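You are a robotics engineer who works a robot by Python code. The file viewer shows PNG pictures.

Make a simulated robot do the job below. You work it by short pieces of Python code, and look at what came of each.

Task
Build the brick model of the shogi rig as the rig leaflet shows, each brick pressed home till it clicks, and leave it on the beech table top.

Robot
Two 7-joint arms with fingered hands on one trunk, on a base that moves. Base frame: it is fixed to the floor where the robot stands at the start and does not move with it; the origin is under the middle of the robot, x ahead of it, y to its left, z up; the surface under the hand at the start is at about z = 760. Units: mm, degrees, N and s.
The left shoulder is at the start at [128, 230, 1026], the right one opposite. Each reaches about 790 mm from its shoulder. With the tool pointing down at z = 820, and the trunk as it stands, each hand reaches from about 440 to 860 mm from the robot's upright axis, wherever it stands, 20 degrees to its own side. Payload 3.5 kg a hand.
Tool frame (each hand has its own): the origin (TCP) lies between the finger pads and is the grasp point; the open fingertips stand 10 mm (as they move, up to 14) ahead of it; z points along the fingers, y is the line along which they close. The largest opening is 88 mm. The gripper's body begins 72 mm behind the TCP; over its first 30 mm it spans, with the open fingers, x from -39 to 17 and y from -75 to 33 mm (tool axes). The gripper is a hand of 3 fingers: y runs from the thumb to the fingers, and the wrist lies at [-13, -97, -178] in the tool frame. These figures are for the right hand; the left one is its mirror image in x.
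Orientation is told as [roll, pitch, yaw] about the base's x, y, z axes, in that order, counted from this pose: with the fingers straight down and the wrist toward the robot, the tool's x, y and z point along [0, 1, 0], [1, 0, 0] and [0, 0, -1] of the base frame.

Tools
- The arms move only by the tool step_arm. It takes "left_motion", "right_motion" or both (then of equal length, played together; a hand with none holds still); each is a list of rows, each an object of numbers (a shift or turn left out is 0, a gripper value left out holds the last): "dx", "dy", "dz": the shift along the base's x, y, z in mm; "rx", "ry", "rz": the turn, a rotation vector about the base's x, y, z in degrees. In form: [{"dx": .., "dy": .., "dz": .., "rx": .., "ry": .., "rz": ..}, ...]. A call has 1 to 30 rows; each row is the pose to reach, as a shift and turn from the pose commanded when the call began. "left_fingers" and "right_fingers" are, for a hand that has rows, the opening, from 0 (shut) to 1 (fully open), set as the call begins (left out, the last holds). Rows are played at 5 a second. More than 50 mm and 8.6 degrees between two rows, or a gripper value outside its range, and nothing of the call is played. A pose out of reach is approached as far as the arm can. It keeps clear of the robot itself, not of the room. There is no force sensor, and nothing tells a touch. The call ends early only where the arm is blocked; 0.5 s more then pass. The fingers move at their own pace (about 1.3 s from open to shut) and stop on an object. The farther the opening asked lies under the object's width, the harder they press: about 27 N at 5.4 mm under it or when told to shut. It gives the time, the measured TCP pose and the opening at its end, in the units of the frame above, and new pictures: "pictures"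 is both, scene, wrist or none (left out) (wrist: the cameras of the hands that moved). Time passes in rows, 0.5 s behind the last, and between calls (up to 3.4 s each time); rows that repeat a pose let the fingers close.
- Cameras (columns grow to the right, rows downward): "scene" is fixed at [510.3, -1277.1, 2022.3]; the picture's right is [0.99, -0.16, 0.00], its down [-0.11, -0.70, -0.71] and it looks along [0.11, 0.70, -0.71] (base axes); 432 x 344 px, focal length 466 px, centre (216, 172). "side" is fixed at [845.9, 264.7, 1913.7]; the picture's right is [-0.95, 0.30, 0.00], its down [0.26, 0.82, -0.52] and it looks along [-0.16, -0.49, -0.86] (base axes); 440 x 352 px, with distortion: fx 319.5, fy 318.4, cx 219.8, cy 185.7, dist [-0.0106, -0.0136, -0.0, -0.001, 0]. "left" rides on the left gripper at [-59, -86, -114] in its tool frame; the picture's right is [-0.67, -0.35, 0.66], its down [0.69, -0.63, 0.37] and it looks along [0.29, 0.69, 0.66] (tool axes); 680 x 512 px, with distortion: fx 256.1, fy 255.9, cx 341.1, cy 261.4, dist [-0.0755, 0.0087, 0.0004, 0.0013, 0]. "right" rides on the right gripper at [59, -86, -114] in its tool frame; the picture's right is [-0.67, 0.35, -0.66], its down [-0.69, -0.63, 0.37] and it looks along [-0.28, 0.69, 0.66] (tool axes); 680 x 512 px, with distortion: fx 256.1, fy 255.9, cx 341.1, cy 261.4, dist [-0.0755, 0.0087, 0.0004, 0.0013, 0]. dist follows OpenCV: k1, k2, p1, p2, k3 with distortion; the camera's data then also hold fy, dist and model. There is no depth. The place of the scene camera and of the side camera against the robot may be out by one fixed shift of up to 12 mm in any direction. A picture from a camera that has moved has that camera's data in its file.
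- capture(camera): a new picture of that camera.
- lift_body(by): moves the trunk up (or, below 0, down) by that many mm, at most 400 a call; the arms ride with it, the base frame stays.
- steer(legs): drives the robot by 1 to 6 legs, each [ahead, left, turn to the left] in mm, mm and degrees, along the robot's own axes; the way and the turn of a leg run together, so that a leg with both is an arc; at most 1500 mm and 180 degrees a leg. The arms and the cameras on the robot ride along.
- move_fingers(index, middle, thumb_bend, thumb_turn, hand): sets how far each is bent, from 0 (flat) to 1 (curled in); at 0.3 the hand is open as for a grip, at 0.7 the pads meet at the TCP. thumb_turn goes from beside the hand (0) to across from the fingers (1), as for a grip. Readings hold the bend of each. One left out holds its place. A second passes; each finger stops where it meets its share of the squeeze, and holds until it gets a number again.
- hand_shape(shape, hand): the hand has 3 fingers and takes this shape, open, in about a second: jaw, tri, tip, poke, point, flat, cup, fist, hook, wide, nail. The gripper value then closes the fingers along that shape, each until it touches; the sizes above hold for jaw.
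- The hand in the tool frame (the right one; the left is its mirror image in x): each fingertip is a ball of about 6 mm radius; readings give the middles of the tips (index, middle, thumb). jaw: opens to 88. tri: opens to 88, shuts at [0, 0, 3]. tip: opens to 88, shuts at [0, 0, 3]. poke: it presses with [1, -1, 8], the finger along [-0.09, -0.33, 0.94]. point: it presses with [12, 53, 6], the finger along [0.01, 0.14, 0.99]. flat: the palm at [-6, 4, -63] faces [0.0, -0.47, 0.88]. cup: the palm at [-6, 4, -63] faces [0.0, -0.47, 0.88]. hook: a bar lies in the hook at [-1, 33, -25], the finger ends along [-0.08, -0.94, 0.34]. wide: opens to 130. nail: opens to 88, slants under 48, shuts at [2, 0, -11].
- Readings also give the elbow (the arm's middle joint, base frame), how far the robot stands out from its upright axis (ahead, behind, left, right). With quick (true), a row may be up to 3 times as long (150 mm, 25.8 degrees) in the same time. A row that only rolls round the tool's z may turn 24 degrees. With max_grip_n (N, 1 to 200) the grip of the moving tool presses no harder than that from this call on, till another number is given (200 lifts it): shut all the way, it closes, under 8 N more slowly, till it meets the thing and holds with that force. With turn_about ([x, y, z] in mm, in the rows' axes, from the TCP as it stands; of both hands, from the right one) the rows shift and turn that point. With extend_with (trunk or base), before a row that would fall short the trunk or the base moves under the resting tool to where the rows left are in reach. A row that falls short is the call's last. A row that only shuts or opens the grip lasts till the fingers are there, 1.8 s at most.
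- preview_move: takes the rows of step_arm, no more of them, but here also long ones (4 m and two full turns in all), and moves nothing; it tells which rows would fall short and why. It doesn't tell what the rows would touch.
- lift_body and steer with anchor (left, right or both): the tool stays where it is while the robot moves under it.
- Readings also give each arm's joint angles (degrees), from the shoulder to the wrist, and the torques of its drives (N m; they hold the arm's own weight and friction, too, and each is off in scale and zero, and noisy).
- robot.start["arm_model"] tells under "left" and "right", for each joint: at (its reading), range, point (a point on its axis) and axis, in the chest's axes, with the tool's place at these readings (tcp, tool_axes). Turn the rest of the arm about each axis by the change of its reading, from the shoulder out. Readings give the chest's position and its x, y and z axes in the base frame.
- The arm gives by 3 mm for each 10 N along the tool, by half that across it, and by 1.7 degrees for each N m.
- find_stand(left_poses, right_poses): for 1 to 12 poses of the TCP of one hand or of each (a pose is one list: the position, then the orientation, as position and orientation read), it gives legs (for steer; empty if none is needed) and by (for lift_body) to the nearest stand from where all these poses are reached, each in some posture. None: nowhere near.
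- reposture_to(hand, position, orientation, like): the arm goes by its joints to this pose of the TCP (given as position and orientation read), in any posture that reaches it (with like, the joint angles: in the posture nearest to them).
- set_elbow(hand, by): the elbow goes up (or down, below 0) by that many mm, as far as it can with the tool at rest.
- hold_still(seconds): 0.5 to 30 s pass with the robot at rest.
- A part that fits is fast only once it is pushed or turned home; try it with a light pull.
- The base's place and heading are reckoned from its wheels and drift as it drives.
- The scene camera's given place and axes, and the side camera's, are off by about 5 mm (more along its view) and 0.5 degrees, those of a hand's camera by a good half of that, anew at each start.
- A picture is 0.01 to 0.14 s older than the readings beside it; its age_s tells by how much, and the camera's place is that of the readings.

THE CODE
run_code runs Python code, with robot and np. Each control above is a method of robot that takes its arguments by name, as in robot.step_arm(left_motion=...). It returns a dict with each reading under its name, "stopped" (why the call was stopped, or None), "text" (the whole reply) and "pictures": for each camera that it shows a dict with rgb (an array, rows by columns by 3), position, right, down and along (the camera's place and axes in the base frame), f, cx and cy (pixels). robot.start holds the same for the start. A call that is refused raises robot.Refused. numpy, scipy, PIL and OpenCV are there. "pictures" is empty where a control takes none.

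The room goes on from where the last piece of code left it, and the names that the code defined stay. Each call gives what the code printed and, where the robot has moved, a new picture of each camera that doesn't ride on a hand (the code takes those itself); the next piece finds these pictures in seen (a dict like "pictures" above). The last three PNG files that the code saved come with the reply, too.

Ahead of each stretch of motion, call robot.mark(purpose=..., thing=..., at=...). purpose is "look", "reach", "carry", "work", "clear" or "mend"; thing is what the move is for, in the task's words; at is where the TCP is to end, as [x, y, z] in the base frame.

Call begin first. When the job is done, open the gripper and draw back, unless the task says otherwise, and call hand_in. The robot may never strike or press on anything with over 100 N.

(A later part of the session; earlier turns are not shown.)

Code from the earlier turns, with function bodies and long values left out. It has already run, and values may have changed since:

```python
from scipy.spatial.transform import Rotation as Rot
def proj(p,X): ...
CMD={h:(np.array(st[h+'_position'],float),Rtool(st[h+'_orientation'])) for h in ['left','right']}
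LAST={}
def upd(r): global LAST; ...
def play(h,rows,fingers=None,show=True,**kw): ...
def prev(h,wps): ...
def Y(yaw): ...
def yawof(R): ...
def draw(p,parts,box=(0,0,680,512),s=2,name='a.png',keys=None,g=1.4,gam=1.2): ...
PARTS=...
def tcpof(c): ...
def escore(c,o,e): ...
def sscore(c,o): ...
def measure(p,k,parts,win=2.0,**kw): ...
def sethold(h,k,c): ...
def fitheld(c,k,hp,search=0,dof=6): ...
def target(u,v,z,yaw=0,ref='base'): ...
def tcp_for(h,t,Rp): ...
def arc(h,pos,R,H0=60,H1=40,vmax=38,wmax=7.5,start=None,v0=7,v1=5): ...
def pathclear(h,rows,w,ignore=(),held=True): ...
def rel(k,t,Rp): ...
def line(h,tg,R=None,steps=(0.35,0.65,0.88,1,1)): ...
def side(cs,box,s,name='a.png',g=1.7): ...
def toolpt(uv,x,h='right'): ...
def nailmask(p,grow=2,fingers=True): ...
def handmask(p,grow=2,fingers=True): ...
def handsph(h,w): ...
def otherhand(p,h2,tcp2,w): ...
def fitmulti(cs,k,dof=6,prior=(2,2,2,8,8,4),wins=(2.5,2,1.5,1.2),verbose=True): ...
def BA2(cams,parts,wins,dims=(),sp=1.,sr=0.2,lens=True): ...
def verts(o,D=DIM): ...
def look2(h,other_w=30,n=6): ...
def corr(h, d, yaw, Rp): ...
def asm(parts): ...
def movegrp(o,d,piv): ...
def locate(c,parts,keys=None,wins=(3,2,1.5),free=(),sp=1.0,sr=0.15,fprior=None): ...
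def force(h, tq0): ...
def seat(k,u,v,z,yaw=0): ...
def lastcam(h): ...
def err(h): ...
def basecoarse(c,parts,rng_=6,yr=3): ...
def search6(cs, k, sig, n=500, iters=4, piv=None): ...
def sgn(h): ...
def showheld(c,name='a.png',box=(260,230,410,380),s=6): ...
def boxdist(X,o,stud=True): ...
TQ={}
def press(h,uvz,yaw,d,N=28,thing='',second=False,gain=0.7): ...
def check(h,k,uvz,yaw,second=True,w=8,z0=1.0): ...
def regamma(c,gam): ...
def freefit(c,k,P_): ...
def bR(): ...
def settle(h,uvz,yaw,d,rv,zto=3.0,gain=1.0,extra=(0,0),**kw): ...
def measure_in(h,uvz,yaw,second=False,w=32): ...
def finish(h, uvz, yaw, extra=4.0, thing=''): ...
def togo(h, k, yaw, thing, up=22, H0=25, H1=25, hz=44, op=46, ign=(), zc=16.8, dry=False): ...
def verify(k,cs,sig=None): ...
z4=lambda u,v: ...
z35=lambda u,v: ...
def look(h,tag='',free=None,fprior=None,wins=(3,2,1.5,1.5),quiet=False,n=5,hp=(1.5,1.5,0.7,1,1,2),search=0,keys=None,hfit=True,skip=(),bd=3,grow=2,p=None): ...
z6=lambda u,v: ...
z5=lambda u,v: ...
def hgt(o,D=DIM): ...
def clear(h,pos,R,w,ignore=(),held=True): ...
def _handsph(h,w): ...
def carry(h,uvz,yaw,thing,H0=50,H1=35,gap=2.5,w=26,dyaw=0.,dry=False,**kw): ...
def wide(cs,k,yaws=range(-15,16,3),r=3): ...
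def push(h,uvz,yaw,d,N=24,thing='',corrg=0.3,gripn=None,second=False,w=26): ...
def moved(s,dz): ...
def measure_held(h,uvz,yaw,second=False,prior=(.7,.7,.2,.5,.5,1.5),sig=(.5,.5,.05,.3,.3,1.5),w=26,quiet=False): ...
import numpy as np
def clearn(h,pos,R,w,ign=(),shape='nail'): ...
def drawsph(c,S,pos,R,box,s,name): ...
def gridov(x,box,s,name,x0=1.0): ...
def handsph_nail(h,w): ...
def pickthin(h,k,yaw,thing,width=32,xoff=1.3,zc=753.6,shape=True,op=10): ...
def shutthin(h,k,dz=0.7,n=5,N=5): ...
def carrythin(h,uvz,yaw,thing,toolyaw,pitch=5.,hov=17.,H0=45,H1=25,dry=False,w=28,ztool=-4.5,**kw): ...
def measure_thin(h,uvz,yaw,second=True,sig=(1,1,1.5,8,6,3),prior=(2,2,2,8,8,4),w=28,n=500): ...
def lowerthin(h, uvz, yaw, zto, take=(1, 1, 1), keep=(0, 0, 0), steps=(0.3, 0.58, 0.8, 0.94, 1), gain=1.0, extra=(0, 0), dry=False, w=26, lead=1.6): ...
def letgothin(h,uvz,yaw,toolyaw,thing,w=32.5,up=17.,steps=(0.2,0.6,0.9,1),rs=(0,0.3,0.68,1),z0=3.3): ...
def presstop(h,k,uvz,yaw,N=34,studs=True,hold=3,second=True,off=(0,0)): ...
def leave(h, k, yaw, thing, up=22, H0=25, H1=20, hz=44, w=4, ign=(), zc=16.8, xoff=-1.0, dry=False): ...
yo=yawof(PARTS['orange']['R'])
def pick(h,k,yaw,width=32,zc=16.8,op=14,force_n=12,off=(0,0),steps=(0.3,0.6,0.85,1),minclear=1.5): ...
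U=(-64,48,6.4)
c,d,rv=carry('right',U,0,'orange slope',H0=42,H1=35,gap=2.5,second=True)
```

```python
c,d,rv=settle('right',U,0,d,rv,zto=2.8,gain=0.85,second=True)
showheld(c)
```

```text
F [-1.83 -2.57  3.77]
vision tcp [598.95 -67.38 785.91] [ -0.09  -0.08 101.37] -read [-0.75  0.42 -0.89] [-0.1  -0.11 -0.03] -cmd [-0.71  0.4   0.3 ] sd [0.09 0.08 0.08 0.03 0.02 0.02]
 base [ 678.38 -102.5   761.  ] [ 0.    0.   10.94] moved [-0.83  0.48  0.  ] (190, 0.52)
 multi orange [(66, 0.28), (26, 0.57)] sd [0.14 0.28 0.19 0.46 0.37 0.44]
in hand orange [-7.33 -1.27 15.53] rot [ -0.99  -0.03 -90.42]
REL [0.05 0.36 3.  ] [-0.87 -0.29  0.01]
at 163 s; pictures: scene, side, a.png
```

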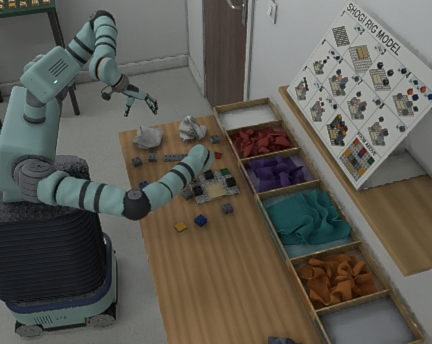

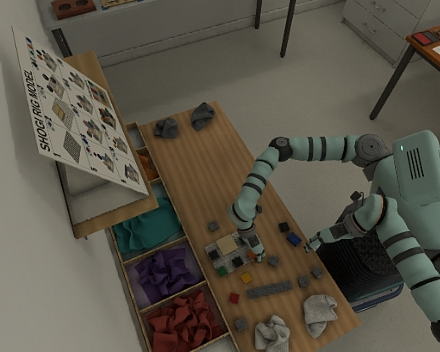

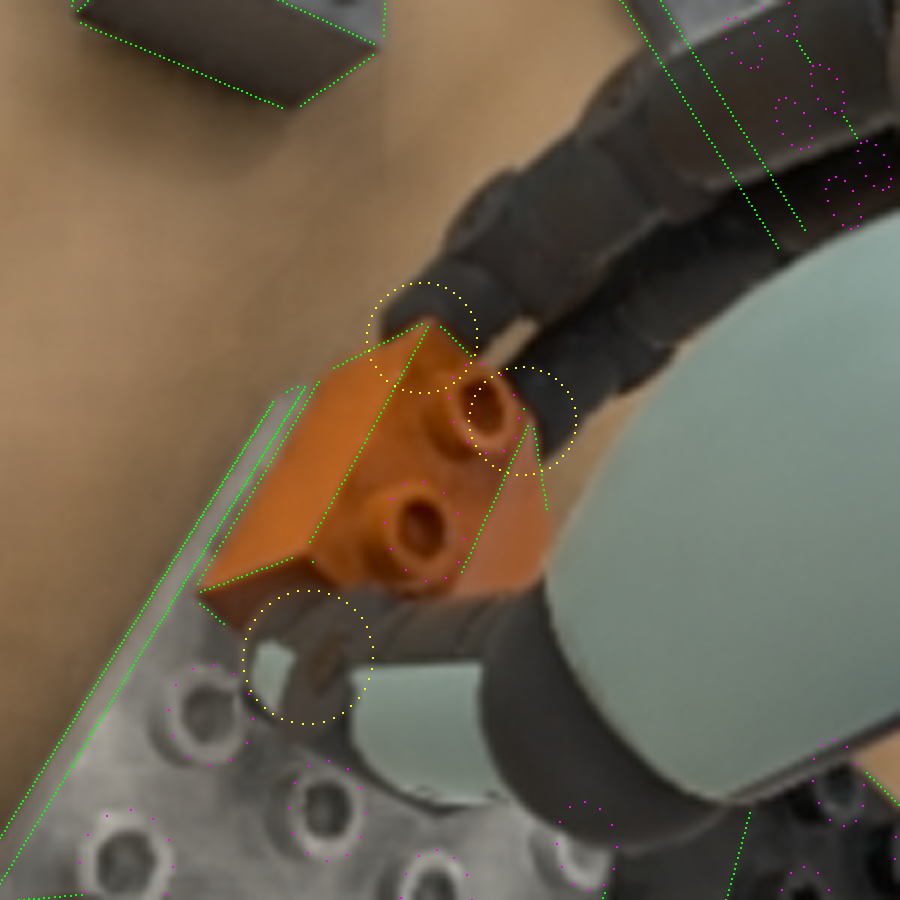

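```python
c,d,rv=push('right',U,0,d,26,'orange slope',gripn=18,second=True)
showheld(c)
```

```text
F [-1.58 -1.77 22.9 ] [[3.7, 16.9, 3.3], [-9.2, 17.9, 1.5], [0.3, -20.6, 2.4]]
vision tcp [598.67 -66.98 780.85] [ -0.39  -0.14 101.44] -read [-0.23  0.02  0.75] [-0.06 -0.01 -0.06] -cmd [-1.    0.9   7.72] sd [0.08 0.07 0.07 0.03 0.02 0.02]
 base [ 678.38 -102.48  761.  ] [ 0.    0.   10.93] moved [-0.    0.02  0.  ] (184, 0.51)
 multi orange [(56, 0.19), (25, 0.52)] sd [0.24 0.53 0.54 1.03 0.59 0.46]
in hand orange [-7.69 -1.78 13.38] rot [ -0.77  -1.44 -90.66]
 multi orange [(65, 0.21), (28, 0.54)] sd [0.05 0.05 0.27 0.79 0.4  0.1 ]
REL free [0.26 0.28 0.12] [-0.27 -1.92 -0.17]  centred [0.   0.   0.47] [-0.63 -1.55 -0.01]
at 164 s; pictures: scene, side, a.png
```

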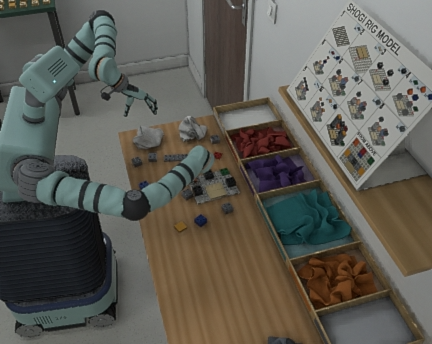

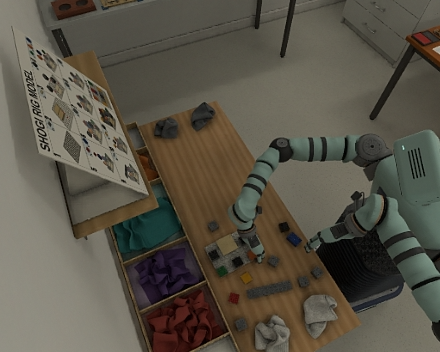

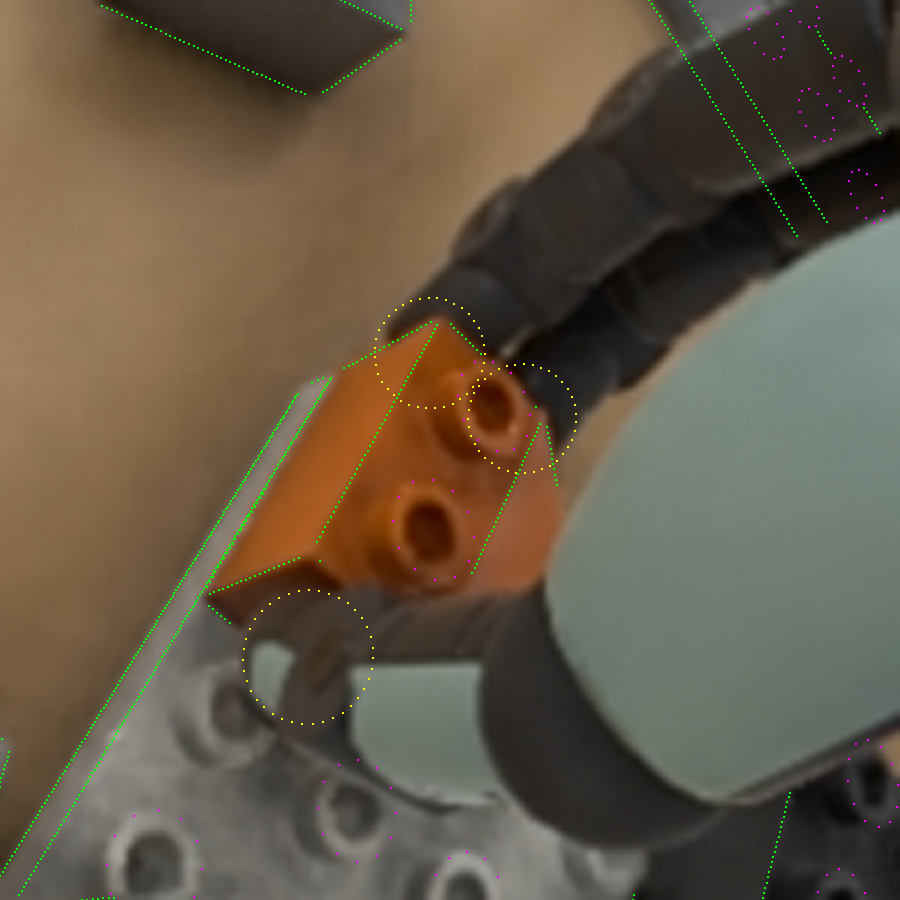

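```python
h='right';p_,R=CMD[h];tt,Rp=target(*U,0);B=bR()
piv=tt+B@[-14,0,0]-tcpof(lastcam(h))[0]+p_
rows=[]
for s in (0.4,0.8,1):
    Q=Rot.from_rotvec(B[:,1]*np.radians(3.0*s)).as_matrix();rows.append((piv+Q@(p_-piv)-[0,0,4*s],Q@R))
play(h,rows,max_grip_n=20);print('F',force(h,TQ[h]),LAST[h+'_fingertips'])
c,d,rv=measure_in(h,U,0,True)
showheld(c)
q=look2(h,30);uv=proj(q,tt[None])[0];draw(q,{k:v for k,v in PARTS.items()},(int(uv[0]-30),int(uv[1]-35),int(uv[0]+30),int(uv[1]+25)),14,'b.png')
```

```text
right t 164.8 at [600.9 -66.3 780.8] [2.7, 0.0, 101.5] err [ 0.55  1.45 12.02] [ 0.12 -0.25  0.06] w 27.6
F [-2.42 -2.14 33.53] [[3.7, 16.9, 3.3], [-9.2, 17.9, 1.5], [0.3, -20.6, 2.4]]
vision tcp [599.4  -66.63 779.68] [  2.65   0.   101.39] -read [-1.5  -0.33 -1.12] [ 0.01 -0.05 -0.11] -cmd [-0.95  1.12 10.9 ] sd [0.09 0.08 0.08 0.03 0.02 0.02]
 base [ 678.51 -102.29  761.  ] [ 0.    0.   10.99] moved [0.13 0.18 0.  ] (203, 0.44)
 multi orange [(63, 0.24), (26, 0.42)] sd [0.19 0.52 0.53 1.06 0.55 0.43]
in hand orange [-7.54 -1.86 12.36] rot [ -0.48  -2.33 -90.67]
 multi orange [(68, 0.27), (26, 0.4)] sd [0.05 0.05 0.26 0.79 0.37 0.1 ]
REL free [ 0.13  0.28 -0.41] [-0.57  0.21 -0.28]  centred [-0.    0.   -0.08] [-0.7   0.29 -0.02]
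at 165 s; pictures: scene, side, a.png, b.png
```

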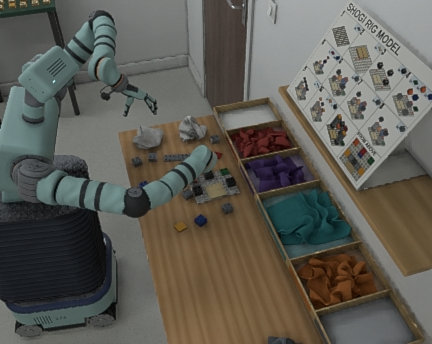

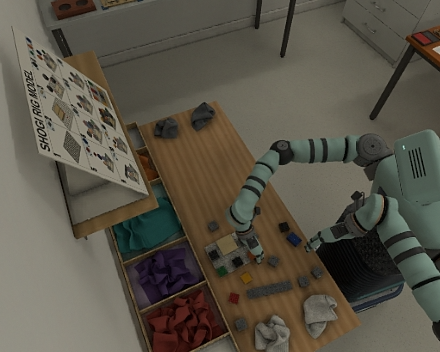

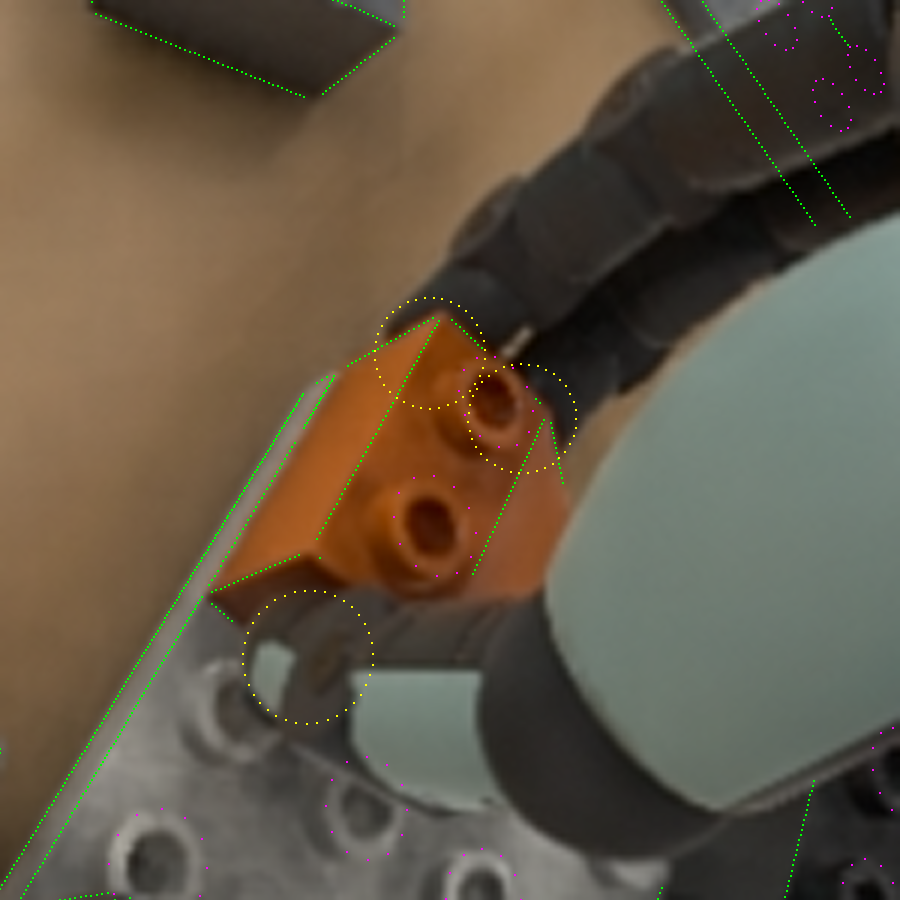

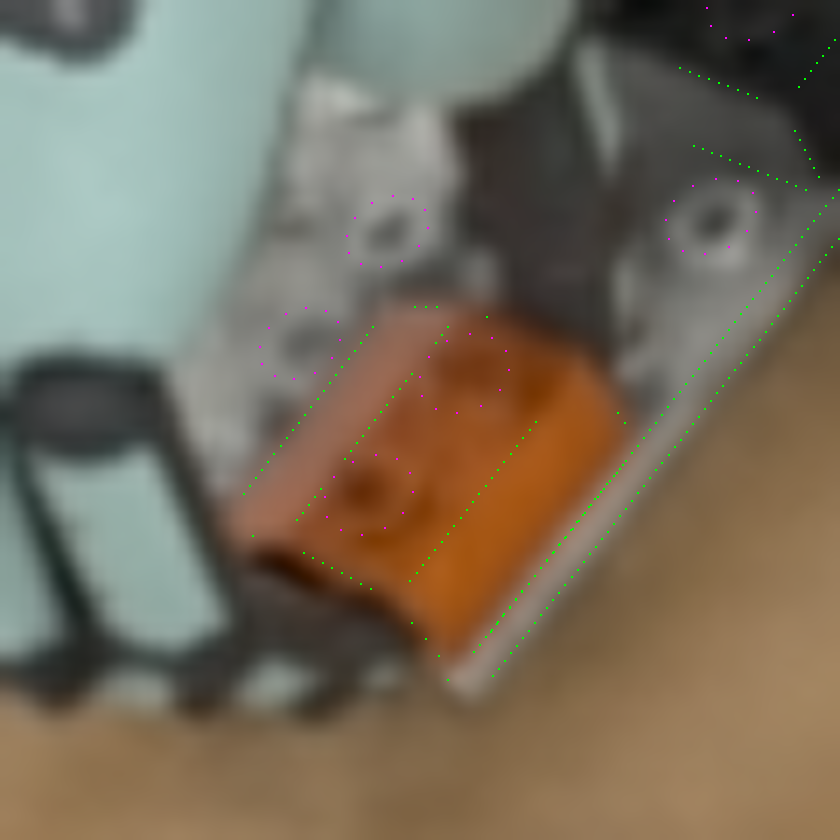

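```python
finish('right',U,0,extra=0)
c=togo('right','blue2',yawof(PARTS['blue2']['R']),'blue 2x2 brick',up=26,H0=25,H1=22,hz=44,op=46,ign=('orange',))
draw(c,PARTS,(150,120,450,420),3,'a.png')
```

```text
F [-2.71  0.55 10.27]
clear [(15.4, 'k1'), (15.5, 'k1'), (17.6, 'k1'), (20.9, 'k1'), (22.2, 'k1'), (22.5, 'k1'), (23.8, 'k1'), (33.5, 'blue2'), (24.8, 'blue2'), (20.5, 'blue2'), (18.0, 'blue2'), (15.0, 'blue2')] at grip (18.4, 'yelA')
every row is in reach
right t 170.3 at [ 613.8 -262.1  803.2] [0.0, 0.0, 35.5] err [ 1.69 -0.75 -1.8 ] [-0.    0.   -0.16] w 46.1
vision tcp [ 614.14 -262.51  804.62] [ 0.03 -0.01 35.52] -read [ 0.34 -0.41  1.42] [0.03 0.01 0.02] -cmd [ 2.03 -1.16 -0.38] sd [0.15 0.13 0.16 0.03 0.05 0.02]
 base [ 679.   -102.46  761.  ] [ 0.    0.   11.24] moved [ 0.49 -0.17  0.  ] (186, 0.55)
blue2 [ 612.77 -262.1   761.  ] 36.218327472757814 (87, 0.2)
at 170 s; pictures: scene, side, a.png
```

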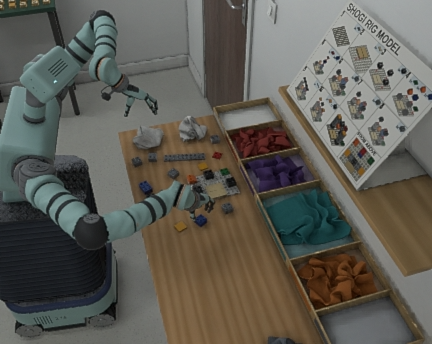

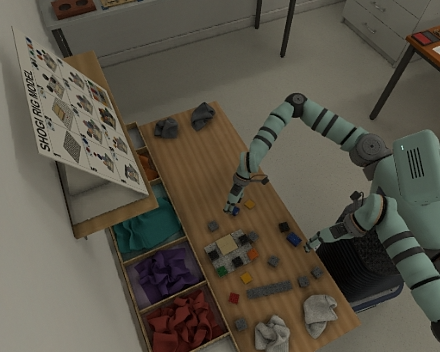

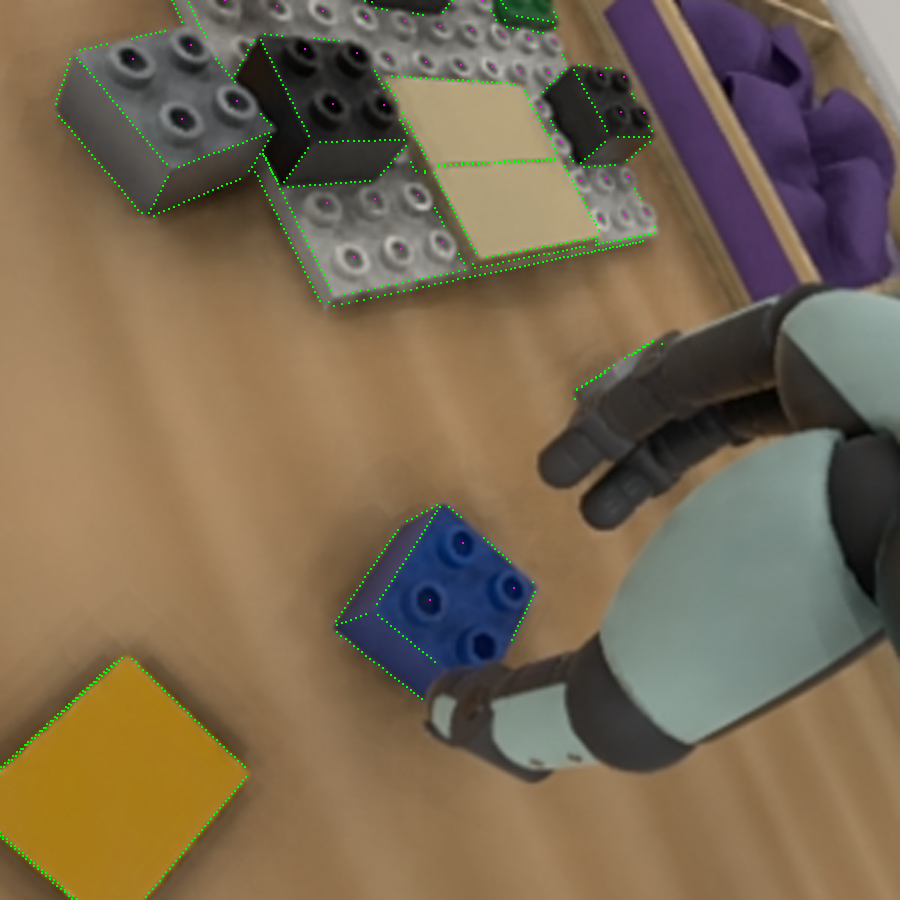

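```python
c=pick('right','blue2',yawof(PARTS['blue2']['R']),zc=16.3)
U=(0,48,25.6)
c,d,rv=carry('right',U,0,'blue 2x2 brick',H0=55,H1=22,gap=2.5,second=True)
showheld(c)
draw(c,PARTS,(180,180,480,480),3,'b.png')
```

```text
clear (18.4, 'yelA')
right t 172.7 at [ 613.  -260.2  776.5] [0.1, 0.0, 36.2] err [ 2.04  0.39 -0.5 ] [ 0.08  0.06 -0.02] w 28.5
[[4.7, 18.9, 3.0], [-8.9, 19.3, 3.5], [0.4, -21.3, 2.1]]
vision tcp [ 612.8  -260.07  777.08] [ 0.09 -0.02 36.07] -read [-0.2   0.13  0.58] [ 0.01 -0.02 -0.13] -cmd [1.84 0.53 0.08] sd [0.13 0.11 0.14 0.03 0.05 0.03]
 base [ 679.07 -102.46  761.  ] [ 0.    0.   11.26] moved [ 0.07 -0.    0.  ] (187, 0.51)
 held fit {'blue2': (65, 0.19)} {'blue2': array([0.15, 0.11, 0.48])}
in hand blue2 [-1.85 -1.23 16.08] rot [-0.09  0.02 -0.78]
clear [(28.9, 'yelA'), (43.1, 'yelA'), (33.4, 'base'), (28.5, 'k1'), (17.3, 'k1'), (19.1, 'k1'), (18.5, 'k2'), (15.7, 'k2'), (11.6, 'k2'), (6.5, 'k2'), (3.7, 'k2'), (2.5, 'k2')] every row is in reach
right t 176.2 at [671.3 -54.  808. ] [0.2, -0.3, 12.5] err [ 0.78 -0.65 -1.58] [ 0.16 -0.25  0.47] w 26.6
vision tcp [671.38 -53.   808.74] [ 0.14 -0.23 12.33] -read [0.08 1.   0.74] [-0.07  0.05 -0.17] -cmd [ 0.86  0.34 -0.84] sd [0.15 0.11 0.13 0.03 0.05 0.02]
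 base [ 678.79 -102.85  761.  ] [ 0.    0.   11.24] moved [-0.28 -0.39  0.  ] (176, 0.28)
 multi blue2 [(64, 0.28), (5, 0.35)] sd [0.23 0.13 0.19 0.36 0.44 0.5 ]
in hand blue2 [-1.69 -1.02 16.2 ] rot [ 0.45 -0.01 -0.69]
REL [1.52 0.67 5.93] [ 0.63 -0.12  0.39]
at 176 s; pictures: scene, side, a.png, b.png
```

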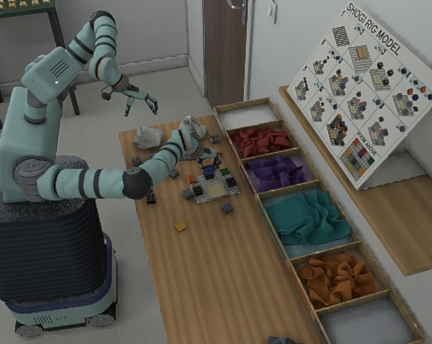

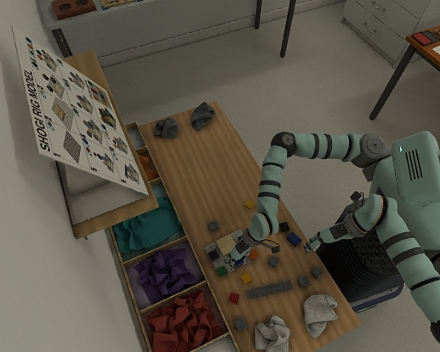

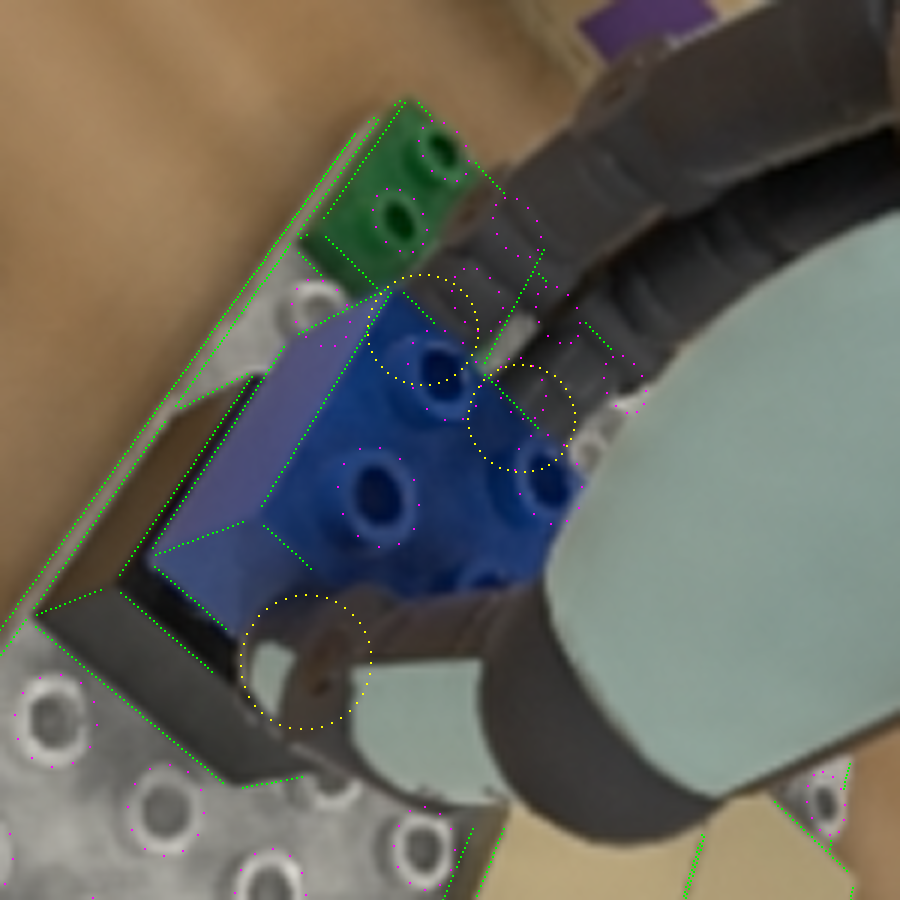

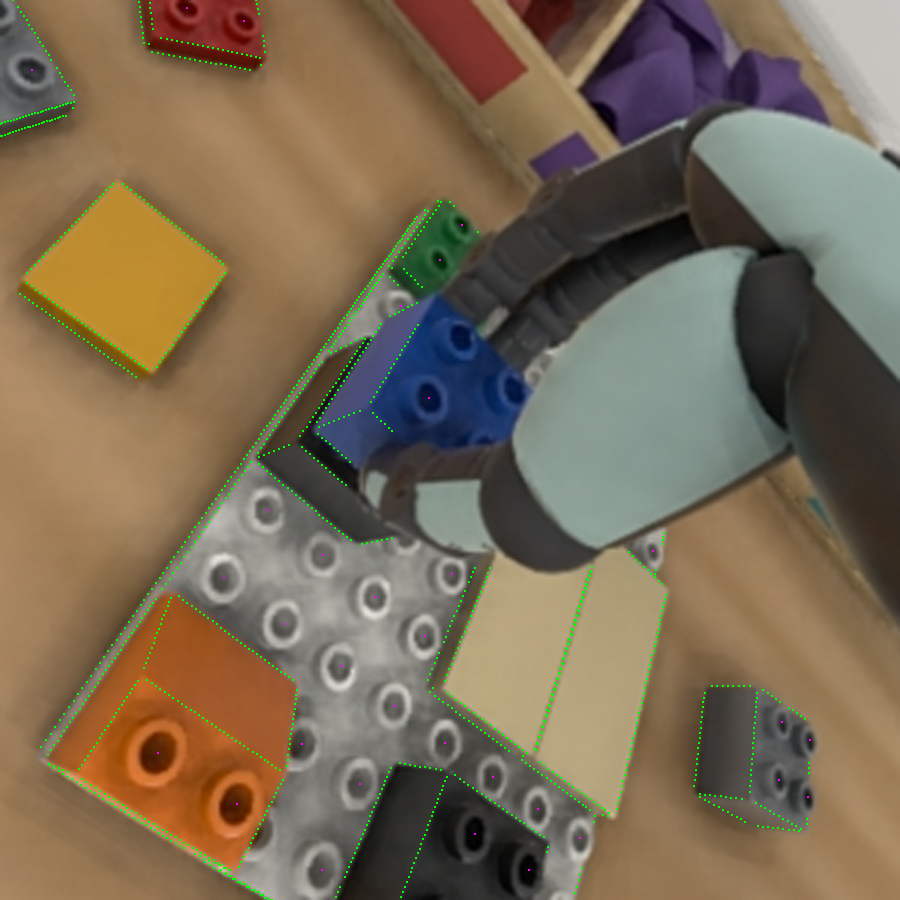

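```python
verify('orange',[c]);verify('green',[c])
c,d,rv=settle('right',U,0,d,rv,zto=2.6,gain=0.85)
showheld(c)
```

```text
multi orange [(157, 0.32)] sd [0.05 0.05 0.24 0.45 0.37 0.1 ]
seat of orange [ 0.01 -0.   -0.09] [-0.16  0.09 -0.01]
 multi green [(20, 0.24)] sd [0.05 0.05 0.52 1.6  1.38 0.1 ]
seat of green [0.   0.   0.03] [-0.16  0.1   0.  ]
F [1.78 1.6  2.04]
vision tcp [668.65 -55.36 806.45] [ 0.13 -0.27 11.82] -read [-0.25 -0.16  0.85] [-0.05 -0.08 -0.08] -cmd [-0.73 -1.2   0.2 ] sd [0.14 0.08 0.09 0.03 0.05 0.02]
 base [ 678.8  -102.76  761.  ] [ 0.    0.   11.22] moved [0.01 0.1  0.  ] (182, 0.29)
 multi blue2 [(65, 0.23)] sd [0.23 0.13 0.19 0.35 0.43 0.49]
in hand blue2 [-1.8  -0.87 16.31] rot [ 0.09  0.29 -0.71]
REL [-1.52 -1.3   3.53] [ 0.22  0.07 -0.1 ]
at 177 s; pictures: scene, side, a.png
```

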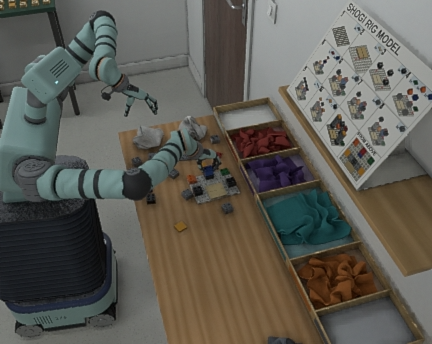

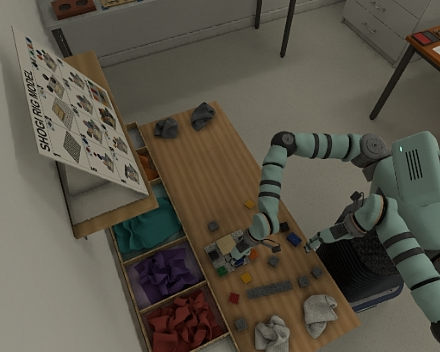

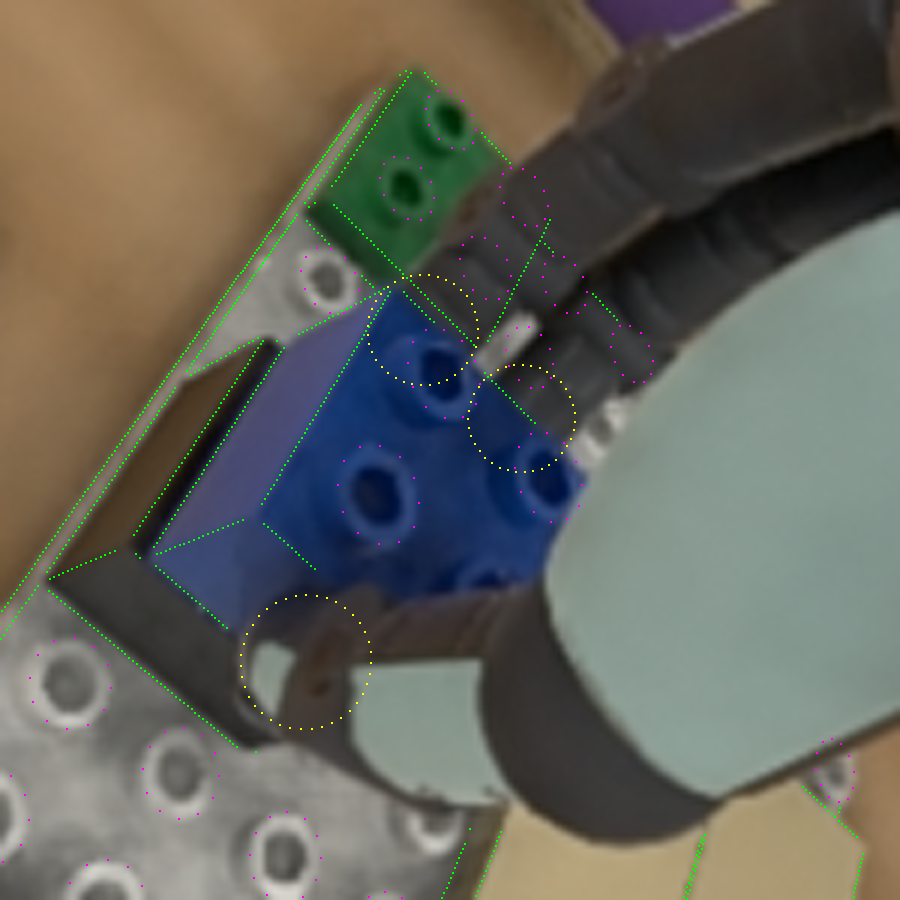

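```python
c,d,rv=settle('right',U,0,d,rv,zto=3.1,gain=0.6)
showheld(c)
```

```text
F [-1.07 -0.56  3.46]
vision tcp [670.25 -53.95 805.93] [ 0.11 -0.24 11.81] -read [-0.45 -0.45 -0.27] [-0.08 -0.06 -0.09] -cmd [ 0.13 -0.73  0.12] sd [0.14 0.08 0.09 0.03 0.05 0.02]
 base [ 678.83 -102.76  761.  ] [ 0.    0.   11.23] moved [ 0.03 -0.01  0.  ] (181, 0.29)
 multi blue2 [(65, 0.29)] sd [0.23 0.13 0.19 0.35 0.43 0.48]
in hand blue2 [-1.97 -1.18 16.28] rot [-0.16 -0.22 -0.82]
REL [-0.01 -0.4   3.05] [ 0.05 -0.46 -0.24]
at 178 s; pictures: scene, side, a.png
```

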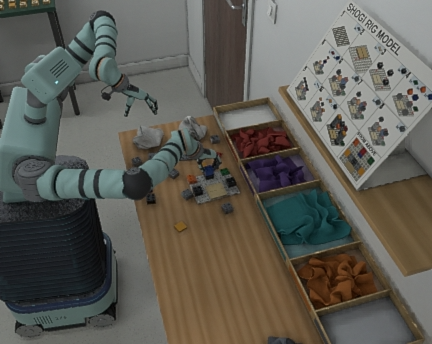

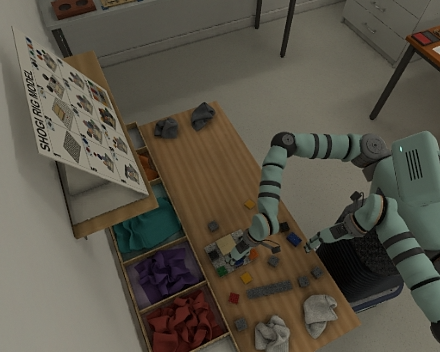

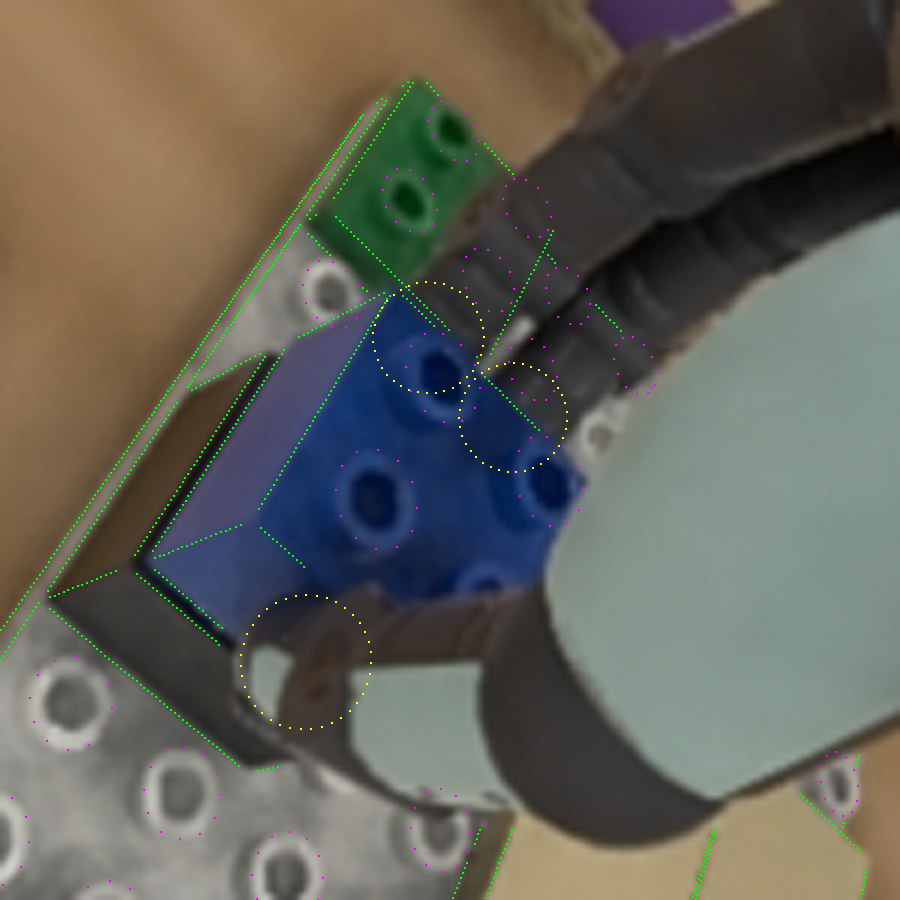

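```python
c,d,rv=push('right',U,0,d,28,'blue 2x2 brick',gripn=18,corrg=0.3)
showheld(c)
```

```text
F [ 3.81  0.48 23.6 ] [[3.9, 18.0, 2.3], [-8.7, 18.0, 2.6], [0.4, -21.3, 2.1]]
vision tcp [669.99 -53.23 800.31] [ 0.13 -0.58 11.84] -read [-1.61 -1.03 -0.09] [-0.05 -0.09 -0.06] -cmd [-0.1  -0.13  7.86] sd [0.13 0.08 0.09 0.02 0.05 0.02]
 base [ 678.3  -102.91  761.  ] [ 0.    0.   11.38] moved [-0.53 -0.15  0.  ] (182, 0.29)
 multi blue2 [(43, 0.29)] sd [0.83 0.35 0.89 0.88 0.87 0.55]
in hand blue2 [-2.51 -1.26 14.64] rot [-0.03  0.25 -0.74]
 multi blue2 [(62, 0.5)] sd [0.05 0.05 0.33 0.36 0.77 0.1 ]
REL free [ 0.57 -0.14 -0.95] [ 0.17 -0.29 -0.29]  centred [-0.   -0.01  0.01] [-0.4  -0.29 -0.01]
at 180 s; pictures: scene, side, a.png
```

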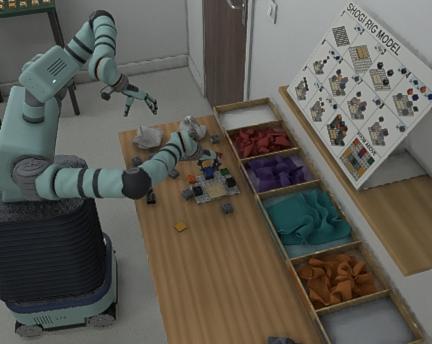

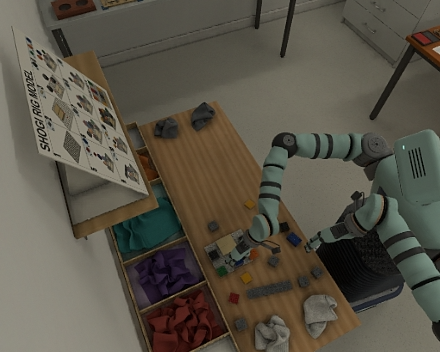

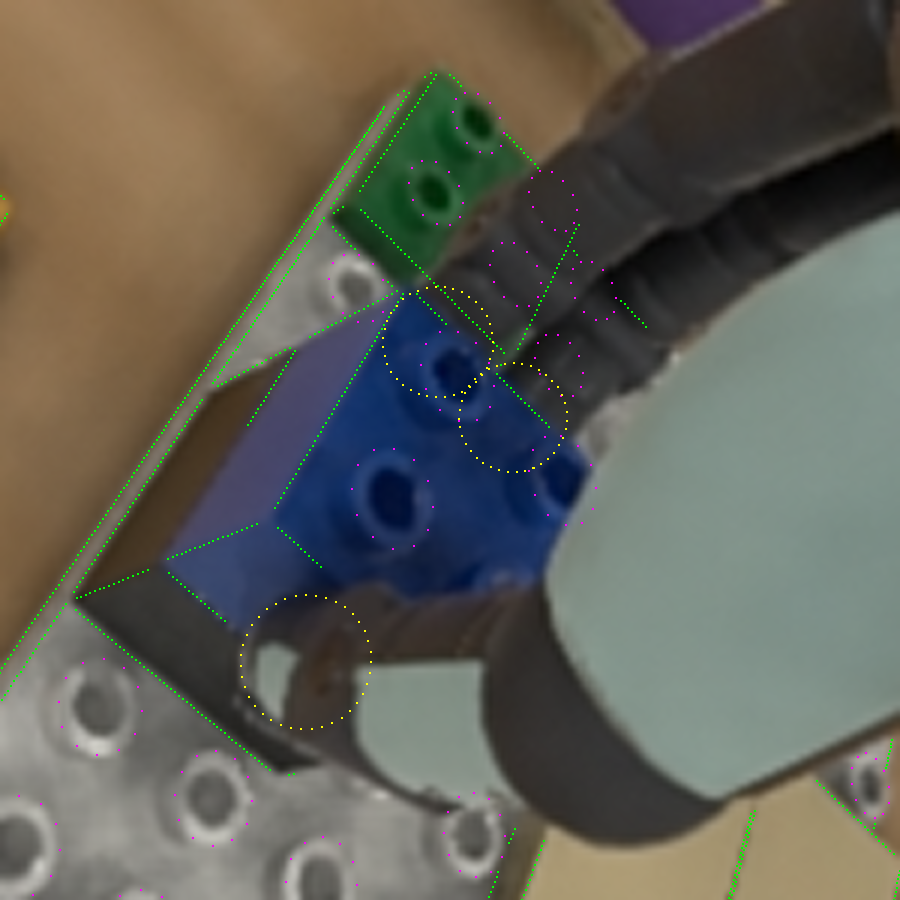

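```python
finish('right',U,0,extra=3)
def togo(h,k,yaw,thing,up=22,H0=25,H1=25,hz=44,op=46,ign=(),zc=16.8,dry=False,xoff=-1.0):
    # let go, rise straight, and arc to above the next part
    o=PARTS[k];Rg=Y(yaw);g=o['t']-Rg@[xoff*sgn(h),0,0]+[0,0,hz];p_,R=CMD[h]
    st0=(p_+[0,0,up],R)
    rows=[(p_,R),(p_+[0,0,2],R),(p_+[0,0,0.45*up],R),st0]+arc(h,g,Rg,H0,H1,start=st0,v0=14,wmax=8.2)
    cl_=pathclear(h,rows[3:],op,ign);print('clear',cl_,'at grip',clear(h,g-[0,0,hz-zc],Rg,op,(k,)));t=prev(h,rows[:30]);print(t)
    if dry: return rows
    if min(x[0] for x in cl_)<3 or 'every row' not in t: raise RuntimeError('path')
    robot.mark(purpose='reach',thing=thing,at=[float(x) for x in g-[0,0,hz-zc]])
    play(h,rows,fingers=op/88)
    c=look(h,'over '+k,free={k:3});print(k,PARTS[k]['t'],yawof(PARTS[k]['R']),c['fit'].get(k));return c
print(PARTS['blue3'],yawof(PARTS['blue3']['R']))
c=togo('right','blue3',yawof(PARTS['blue3']['R'])-90,'blue 2x3 brick',up=24,H0=8,H1=25,hz=44,op=46,ign=('blue2',),xoff=-9)
draw(c,PARTS,(150,120,450,420),3,'a.png')
```

```text
F [0.19 1.31 5.76]
{'nx': 3, 'ny': 2, 'kind': 'B', 'studs': True, 't': array([434.7 , -79.18, 761.  ]), 'R': array([[-0.44, -0.9 ,  0.  ],
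       [ 0.9 , -0.44,  0.  ],
       [ 0.  ,  0.  ,  1.  ]]), 'on': 'table'} 115.96948569608773
clear [(25.2, 'k2'), (26.9, 'k2'), (26.8, 'orange'), (30.0, 'orange'), (27.7, 'orange'), (34.7, 'g4'), (31.5, 'blue3'), (24.9, 'blue3'), (20.6, 'blue3'), (17.6, 'blue3'), (15.0, 'blue3')] at grip (41.3, 'k4')
every row is in reach
right t 185.4 at [432.9 -70.5 804. ] [0.4, 0.0, 25.8] err [ 2.14  0.59 -1.  ] [ 0.36  0.17 -0.17] w 45.1
vision tcp [432.45 -71.92 803.84] [ 0.35  0.05 25.78] -read [-0.45 -1.42 -0.16] [-0.07  0.03 -0.02] -cmd [ 1.69 -0.84 -1.16] sd [0.13 0.24 0.16 0.04 0.04 0.04]
 base [ 678.3  -102.92  761.  ] [ 0.    0.   11.38] moved [-0.   -0.01  0.  ] None
blue3 [434.67 -79.18 761.  ] 116.09587674233228 (81, 0.14)
at 185 s; pictures: scene, side, a.png
```

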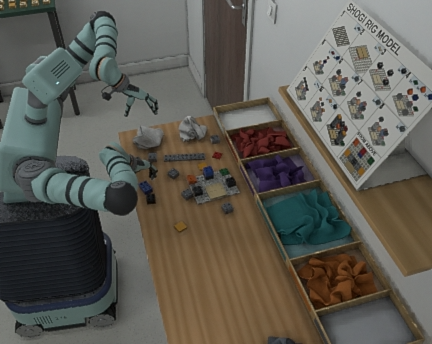

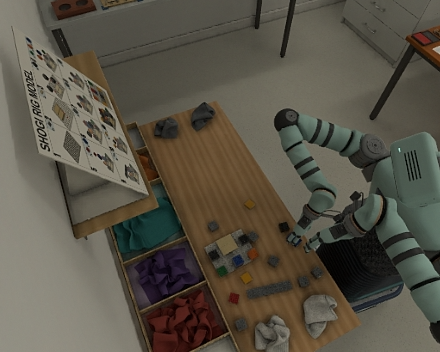

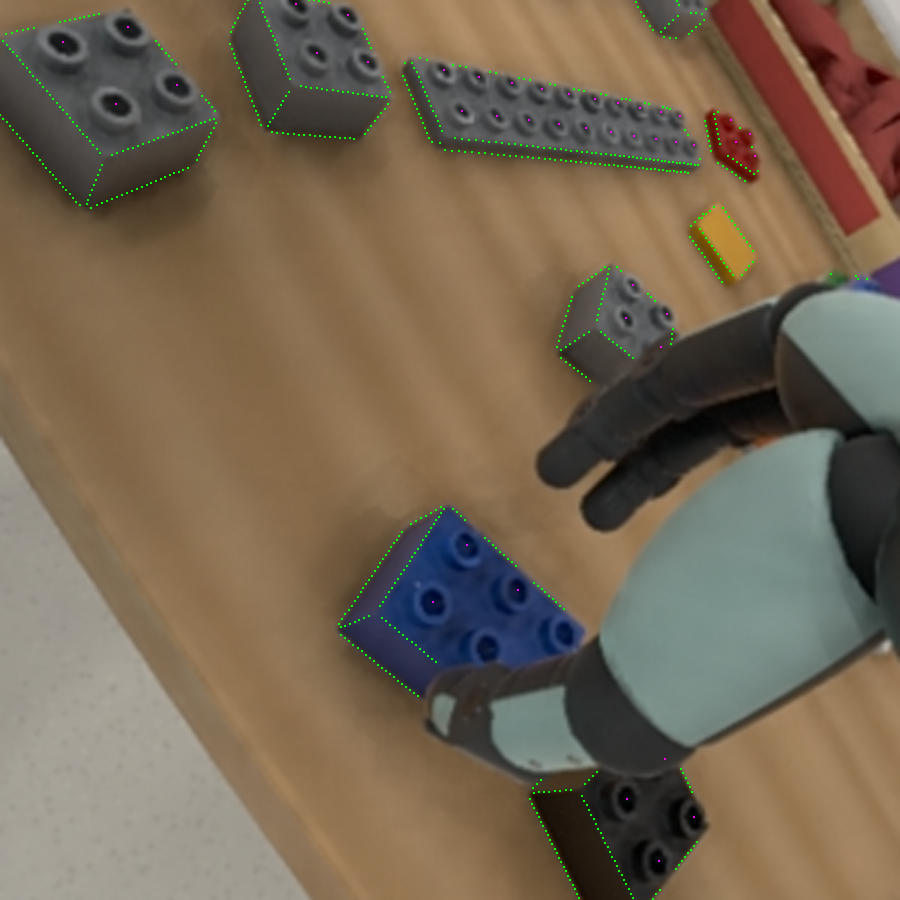

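```python
c=pick('right','blue3',yawof(PARTS['blue3']['R'])-90,zc=16.3,off=(-8,0))
U=(0,40,44.8)
c,d,rv=carry('right',U,90,'blue 2x3 brick',H0=55,H1=18,gap=2.5,second=True)
showheld(c)
draw(c,PARTS,(180,180,480,480),3,'b.png')
```

```text
clear (41.3, 'k4')
right t 188.0 at [430.8 -70.9 777.2] [0.4, 0.0, 25.8] err [ 1.1  -0.31  0.2 ] [ 0.36  0.18 -0.3 ] w 28.1
[[5.2, 18.7, 3.2], [-8.4, 20.0, 2.8], [-0.6, -21.7, 1.5]]
vision tcp [430.15 -71.24 776.97] [ 0.36  0.06 25.79] -read [-0.65 -0.34 -0.23] [-0.06  0.03 -0.01] -cmd [ 0.45 -0.65 -0.03] sd [0.1  0.2  0.13 0.03 0.04 0.04]
 base [ 678.33 -102.9   761.  ] [ 0.    0.   11.36] moved [0.03 0.02 0.  ] (5, 0.36)
 held fit {'blue3': (68, 0.18)} {'blue3': array([0.18, 0.1 , 0.47])}
in hand blue3 [-9.96 -0.96 15.91] rot [-0.05  0.36 90.86]
clear [(13.4, 'k4'), (13.8, 'k4'), (19.2, 'k4'), (32.5, 'g4'), (29.0, 'g4'), (28.0, 'orange'), (31.1, 'orange'), (14.7, 'blue2'), (12.5, 'blue2'), (10.4, 'blue2'), (6.5, 'blue2'), (3.7, 'blue2'), (2.5, 'blue2')] every row is in reach
right t 190.7 at [670.  -54.9 829.2] [0.5, 0.1, 10.5] err [ 0.39 -1.09  0.53] [0.13 0.07 0.  ] w 26.9
vision tcp [669.78 -54.95 829.27] [ 0.39  0.12 10.38] -read [-0.22 -0.05  0.07] [-0.12 -0.   -0.12] -cmd [ 0.18 -1.14  0.6 ] sd [0.18 0.11 0.1  0.03 0.05 0.02]
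 base [ 677.97 -102.95  761.  ] [ 0.    0.   11.44] moved [-0.36 -0.05  0.  ] (173, 0.26)
 multi blue3 [(33, 0.33), (8, 0.41)] sd [0.32 0.25 0.19 0.46 0.46 0.64]
in hand blue3 [-10.94  -1.33  15.93] rot [-0.72  0.06 91.13]
REL [-0.06 -2.14  7.47] [ 0.44 -0.53  0.06]
at 191 s; pictures: scene, side, a.png, b.png
```

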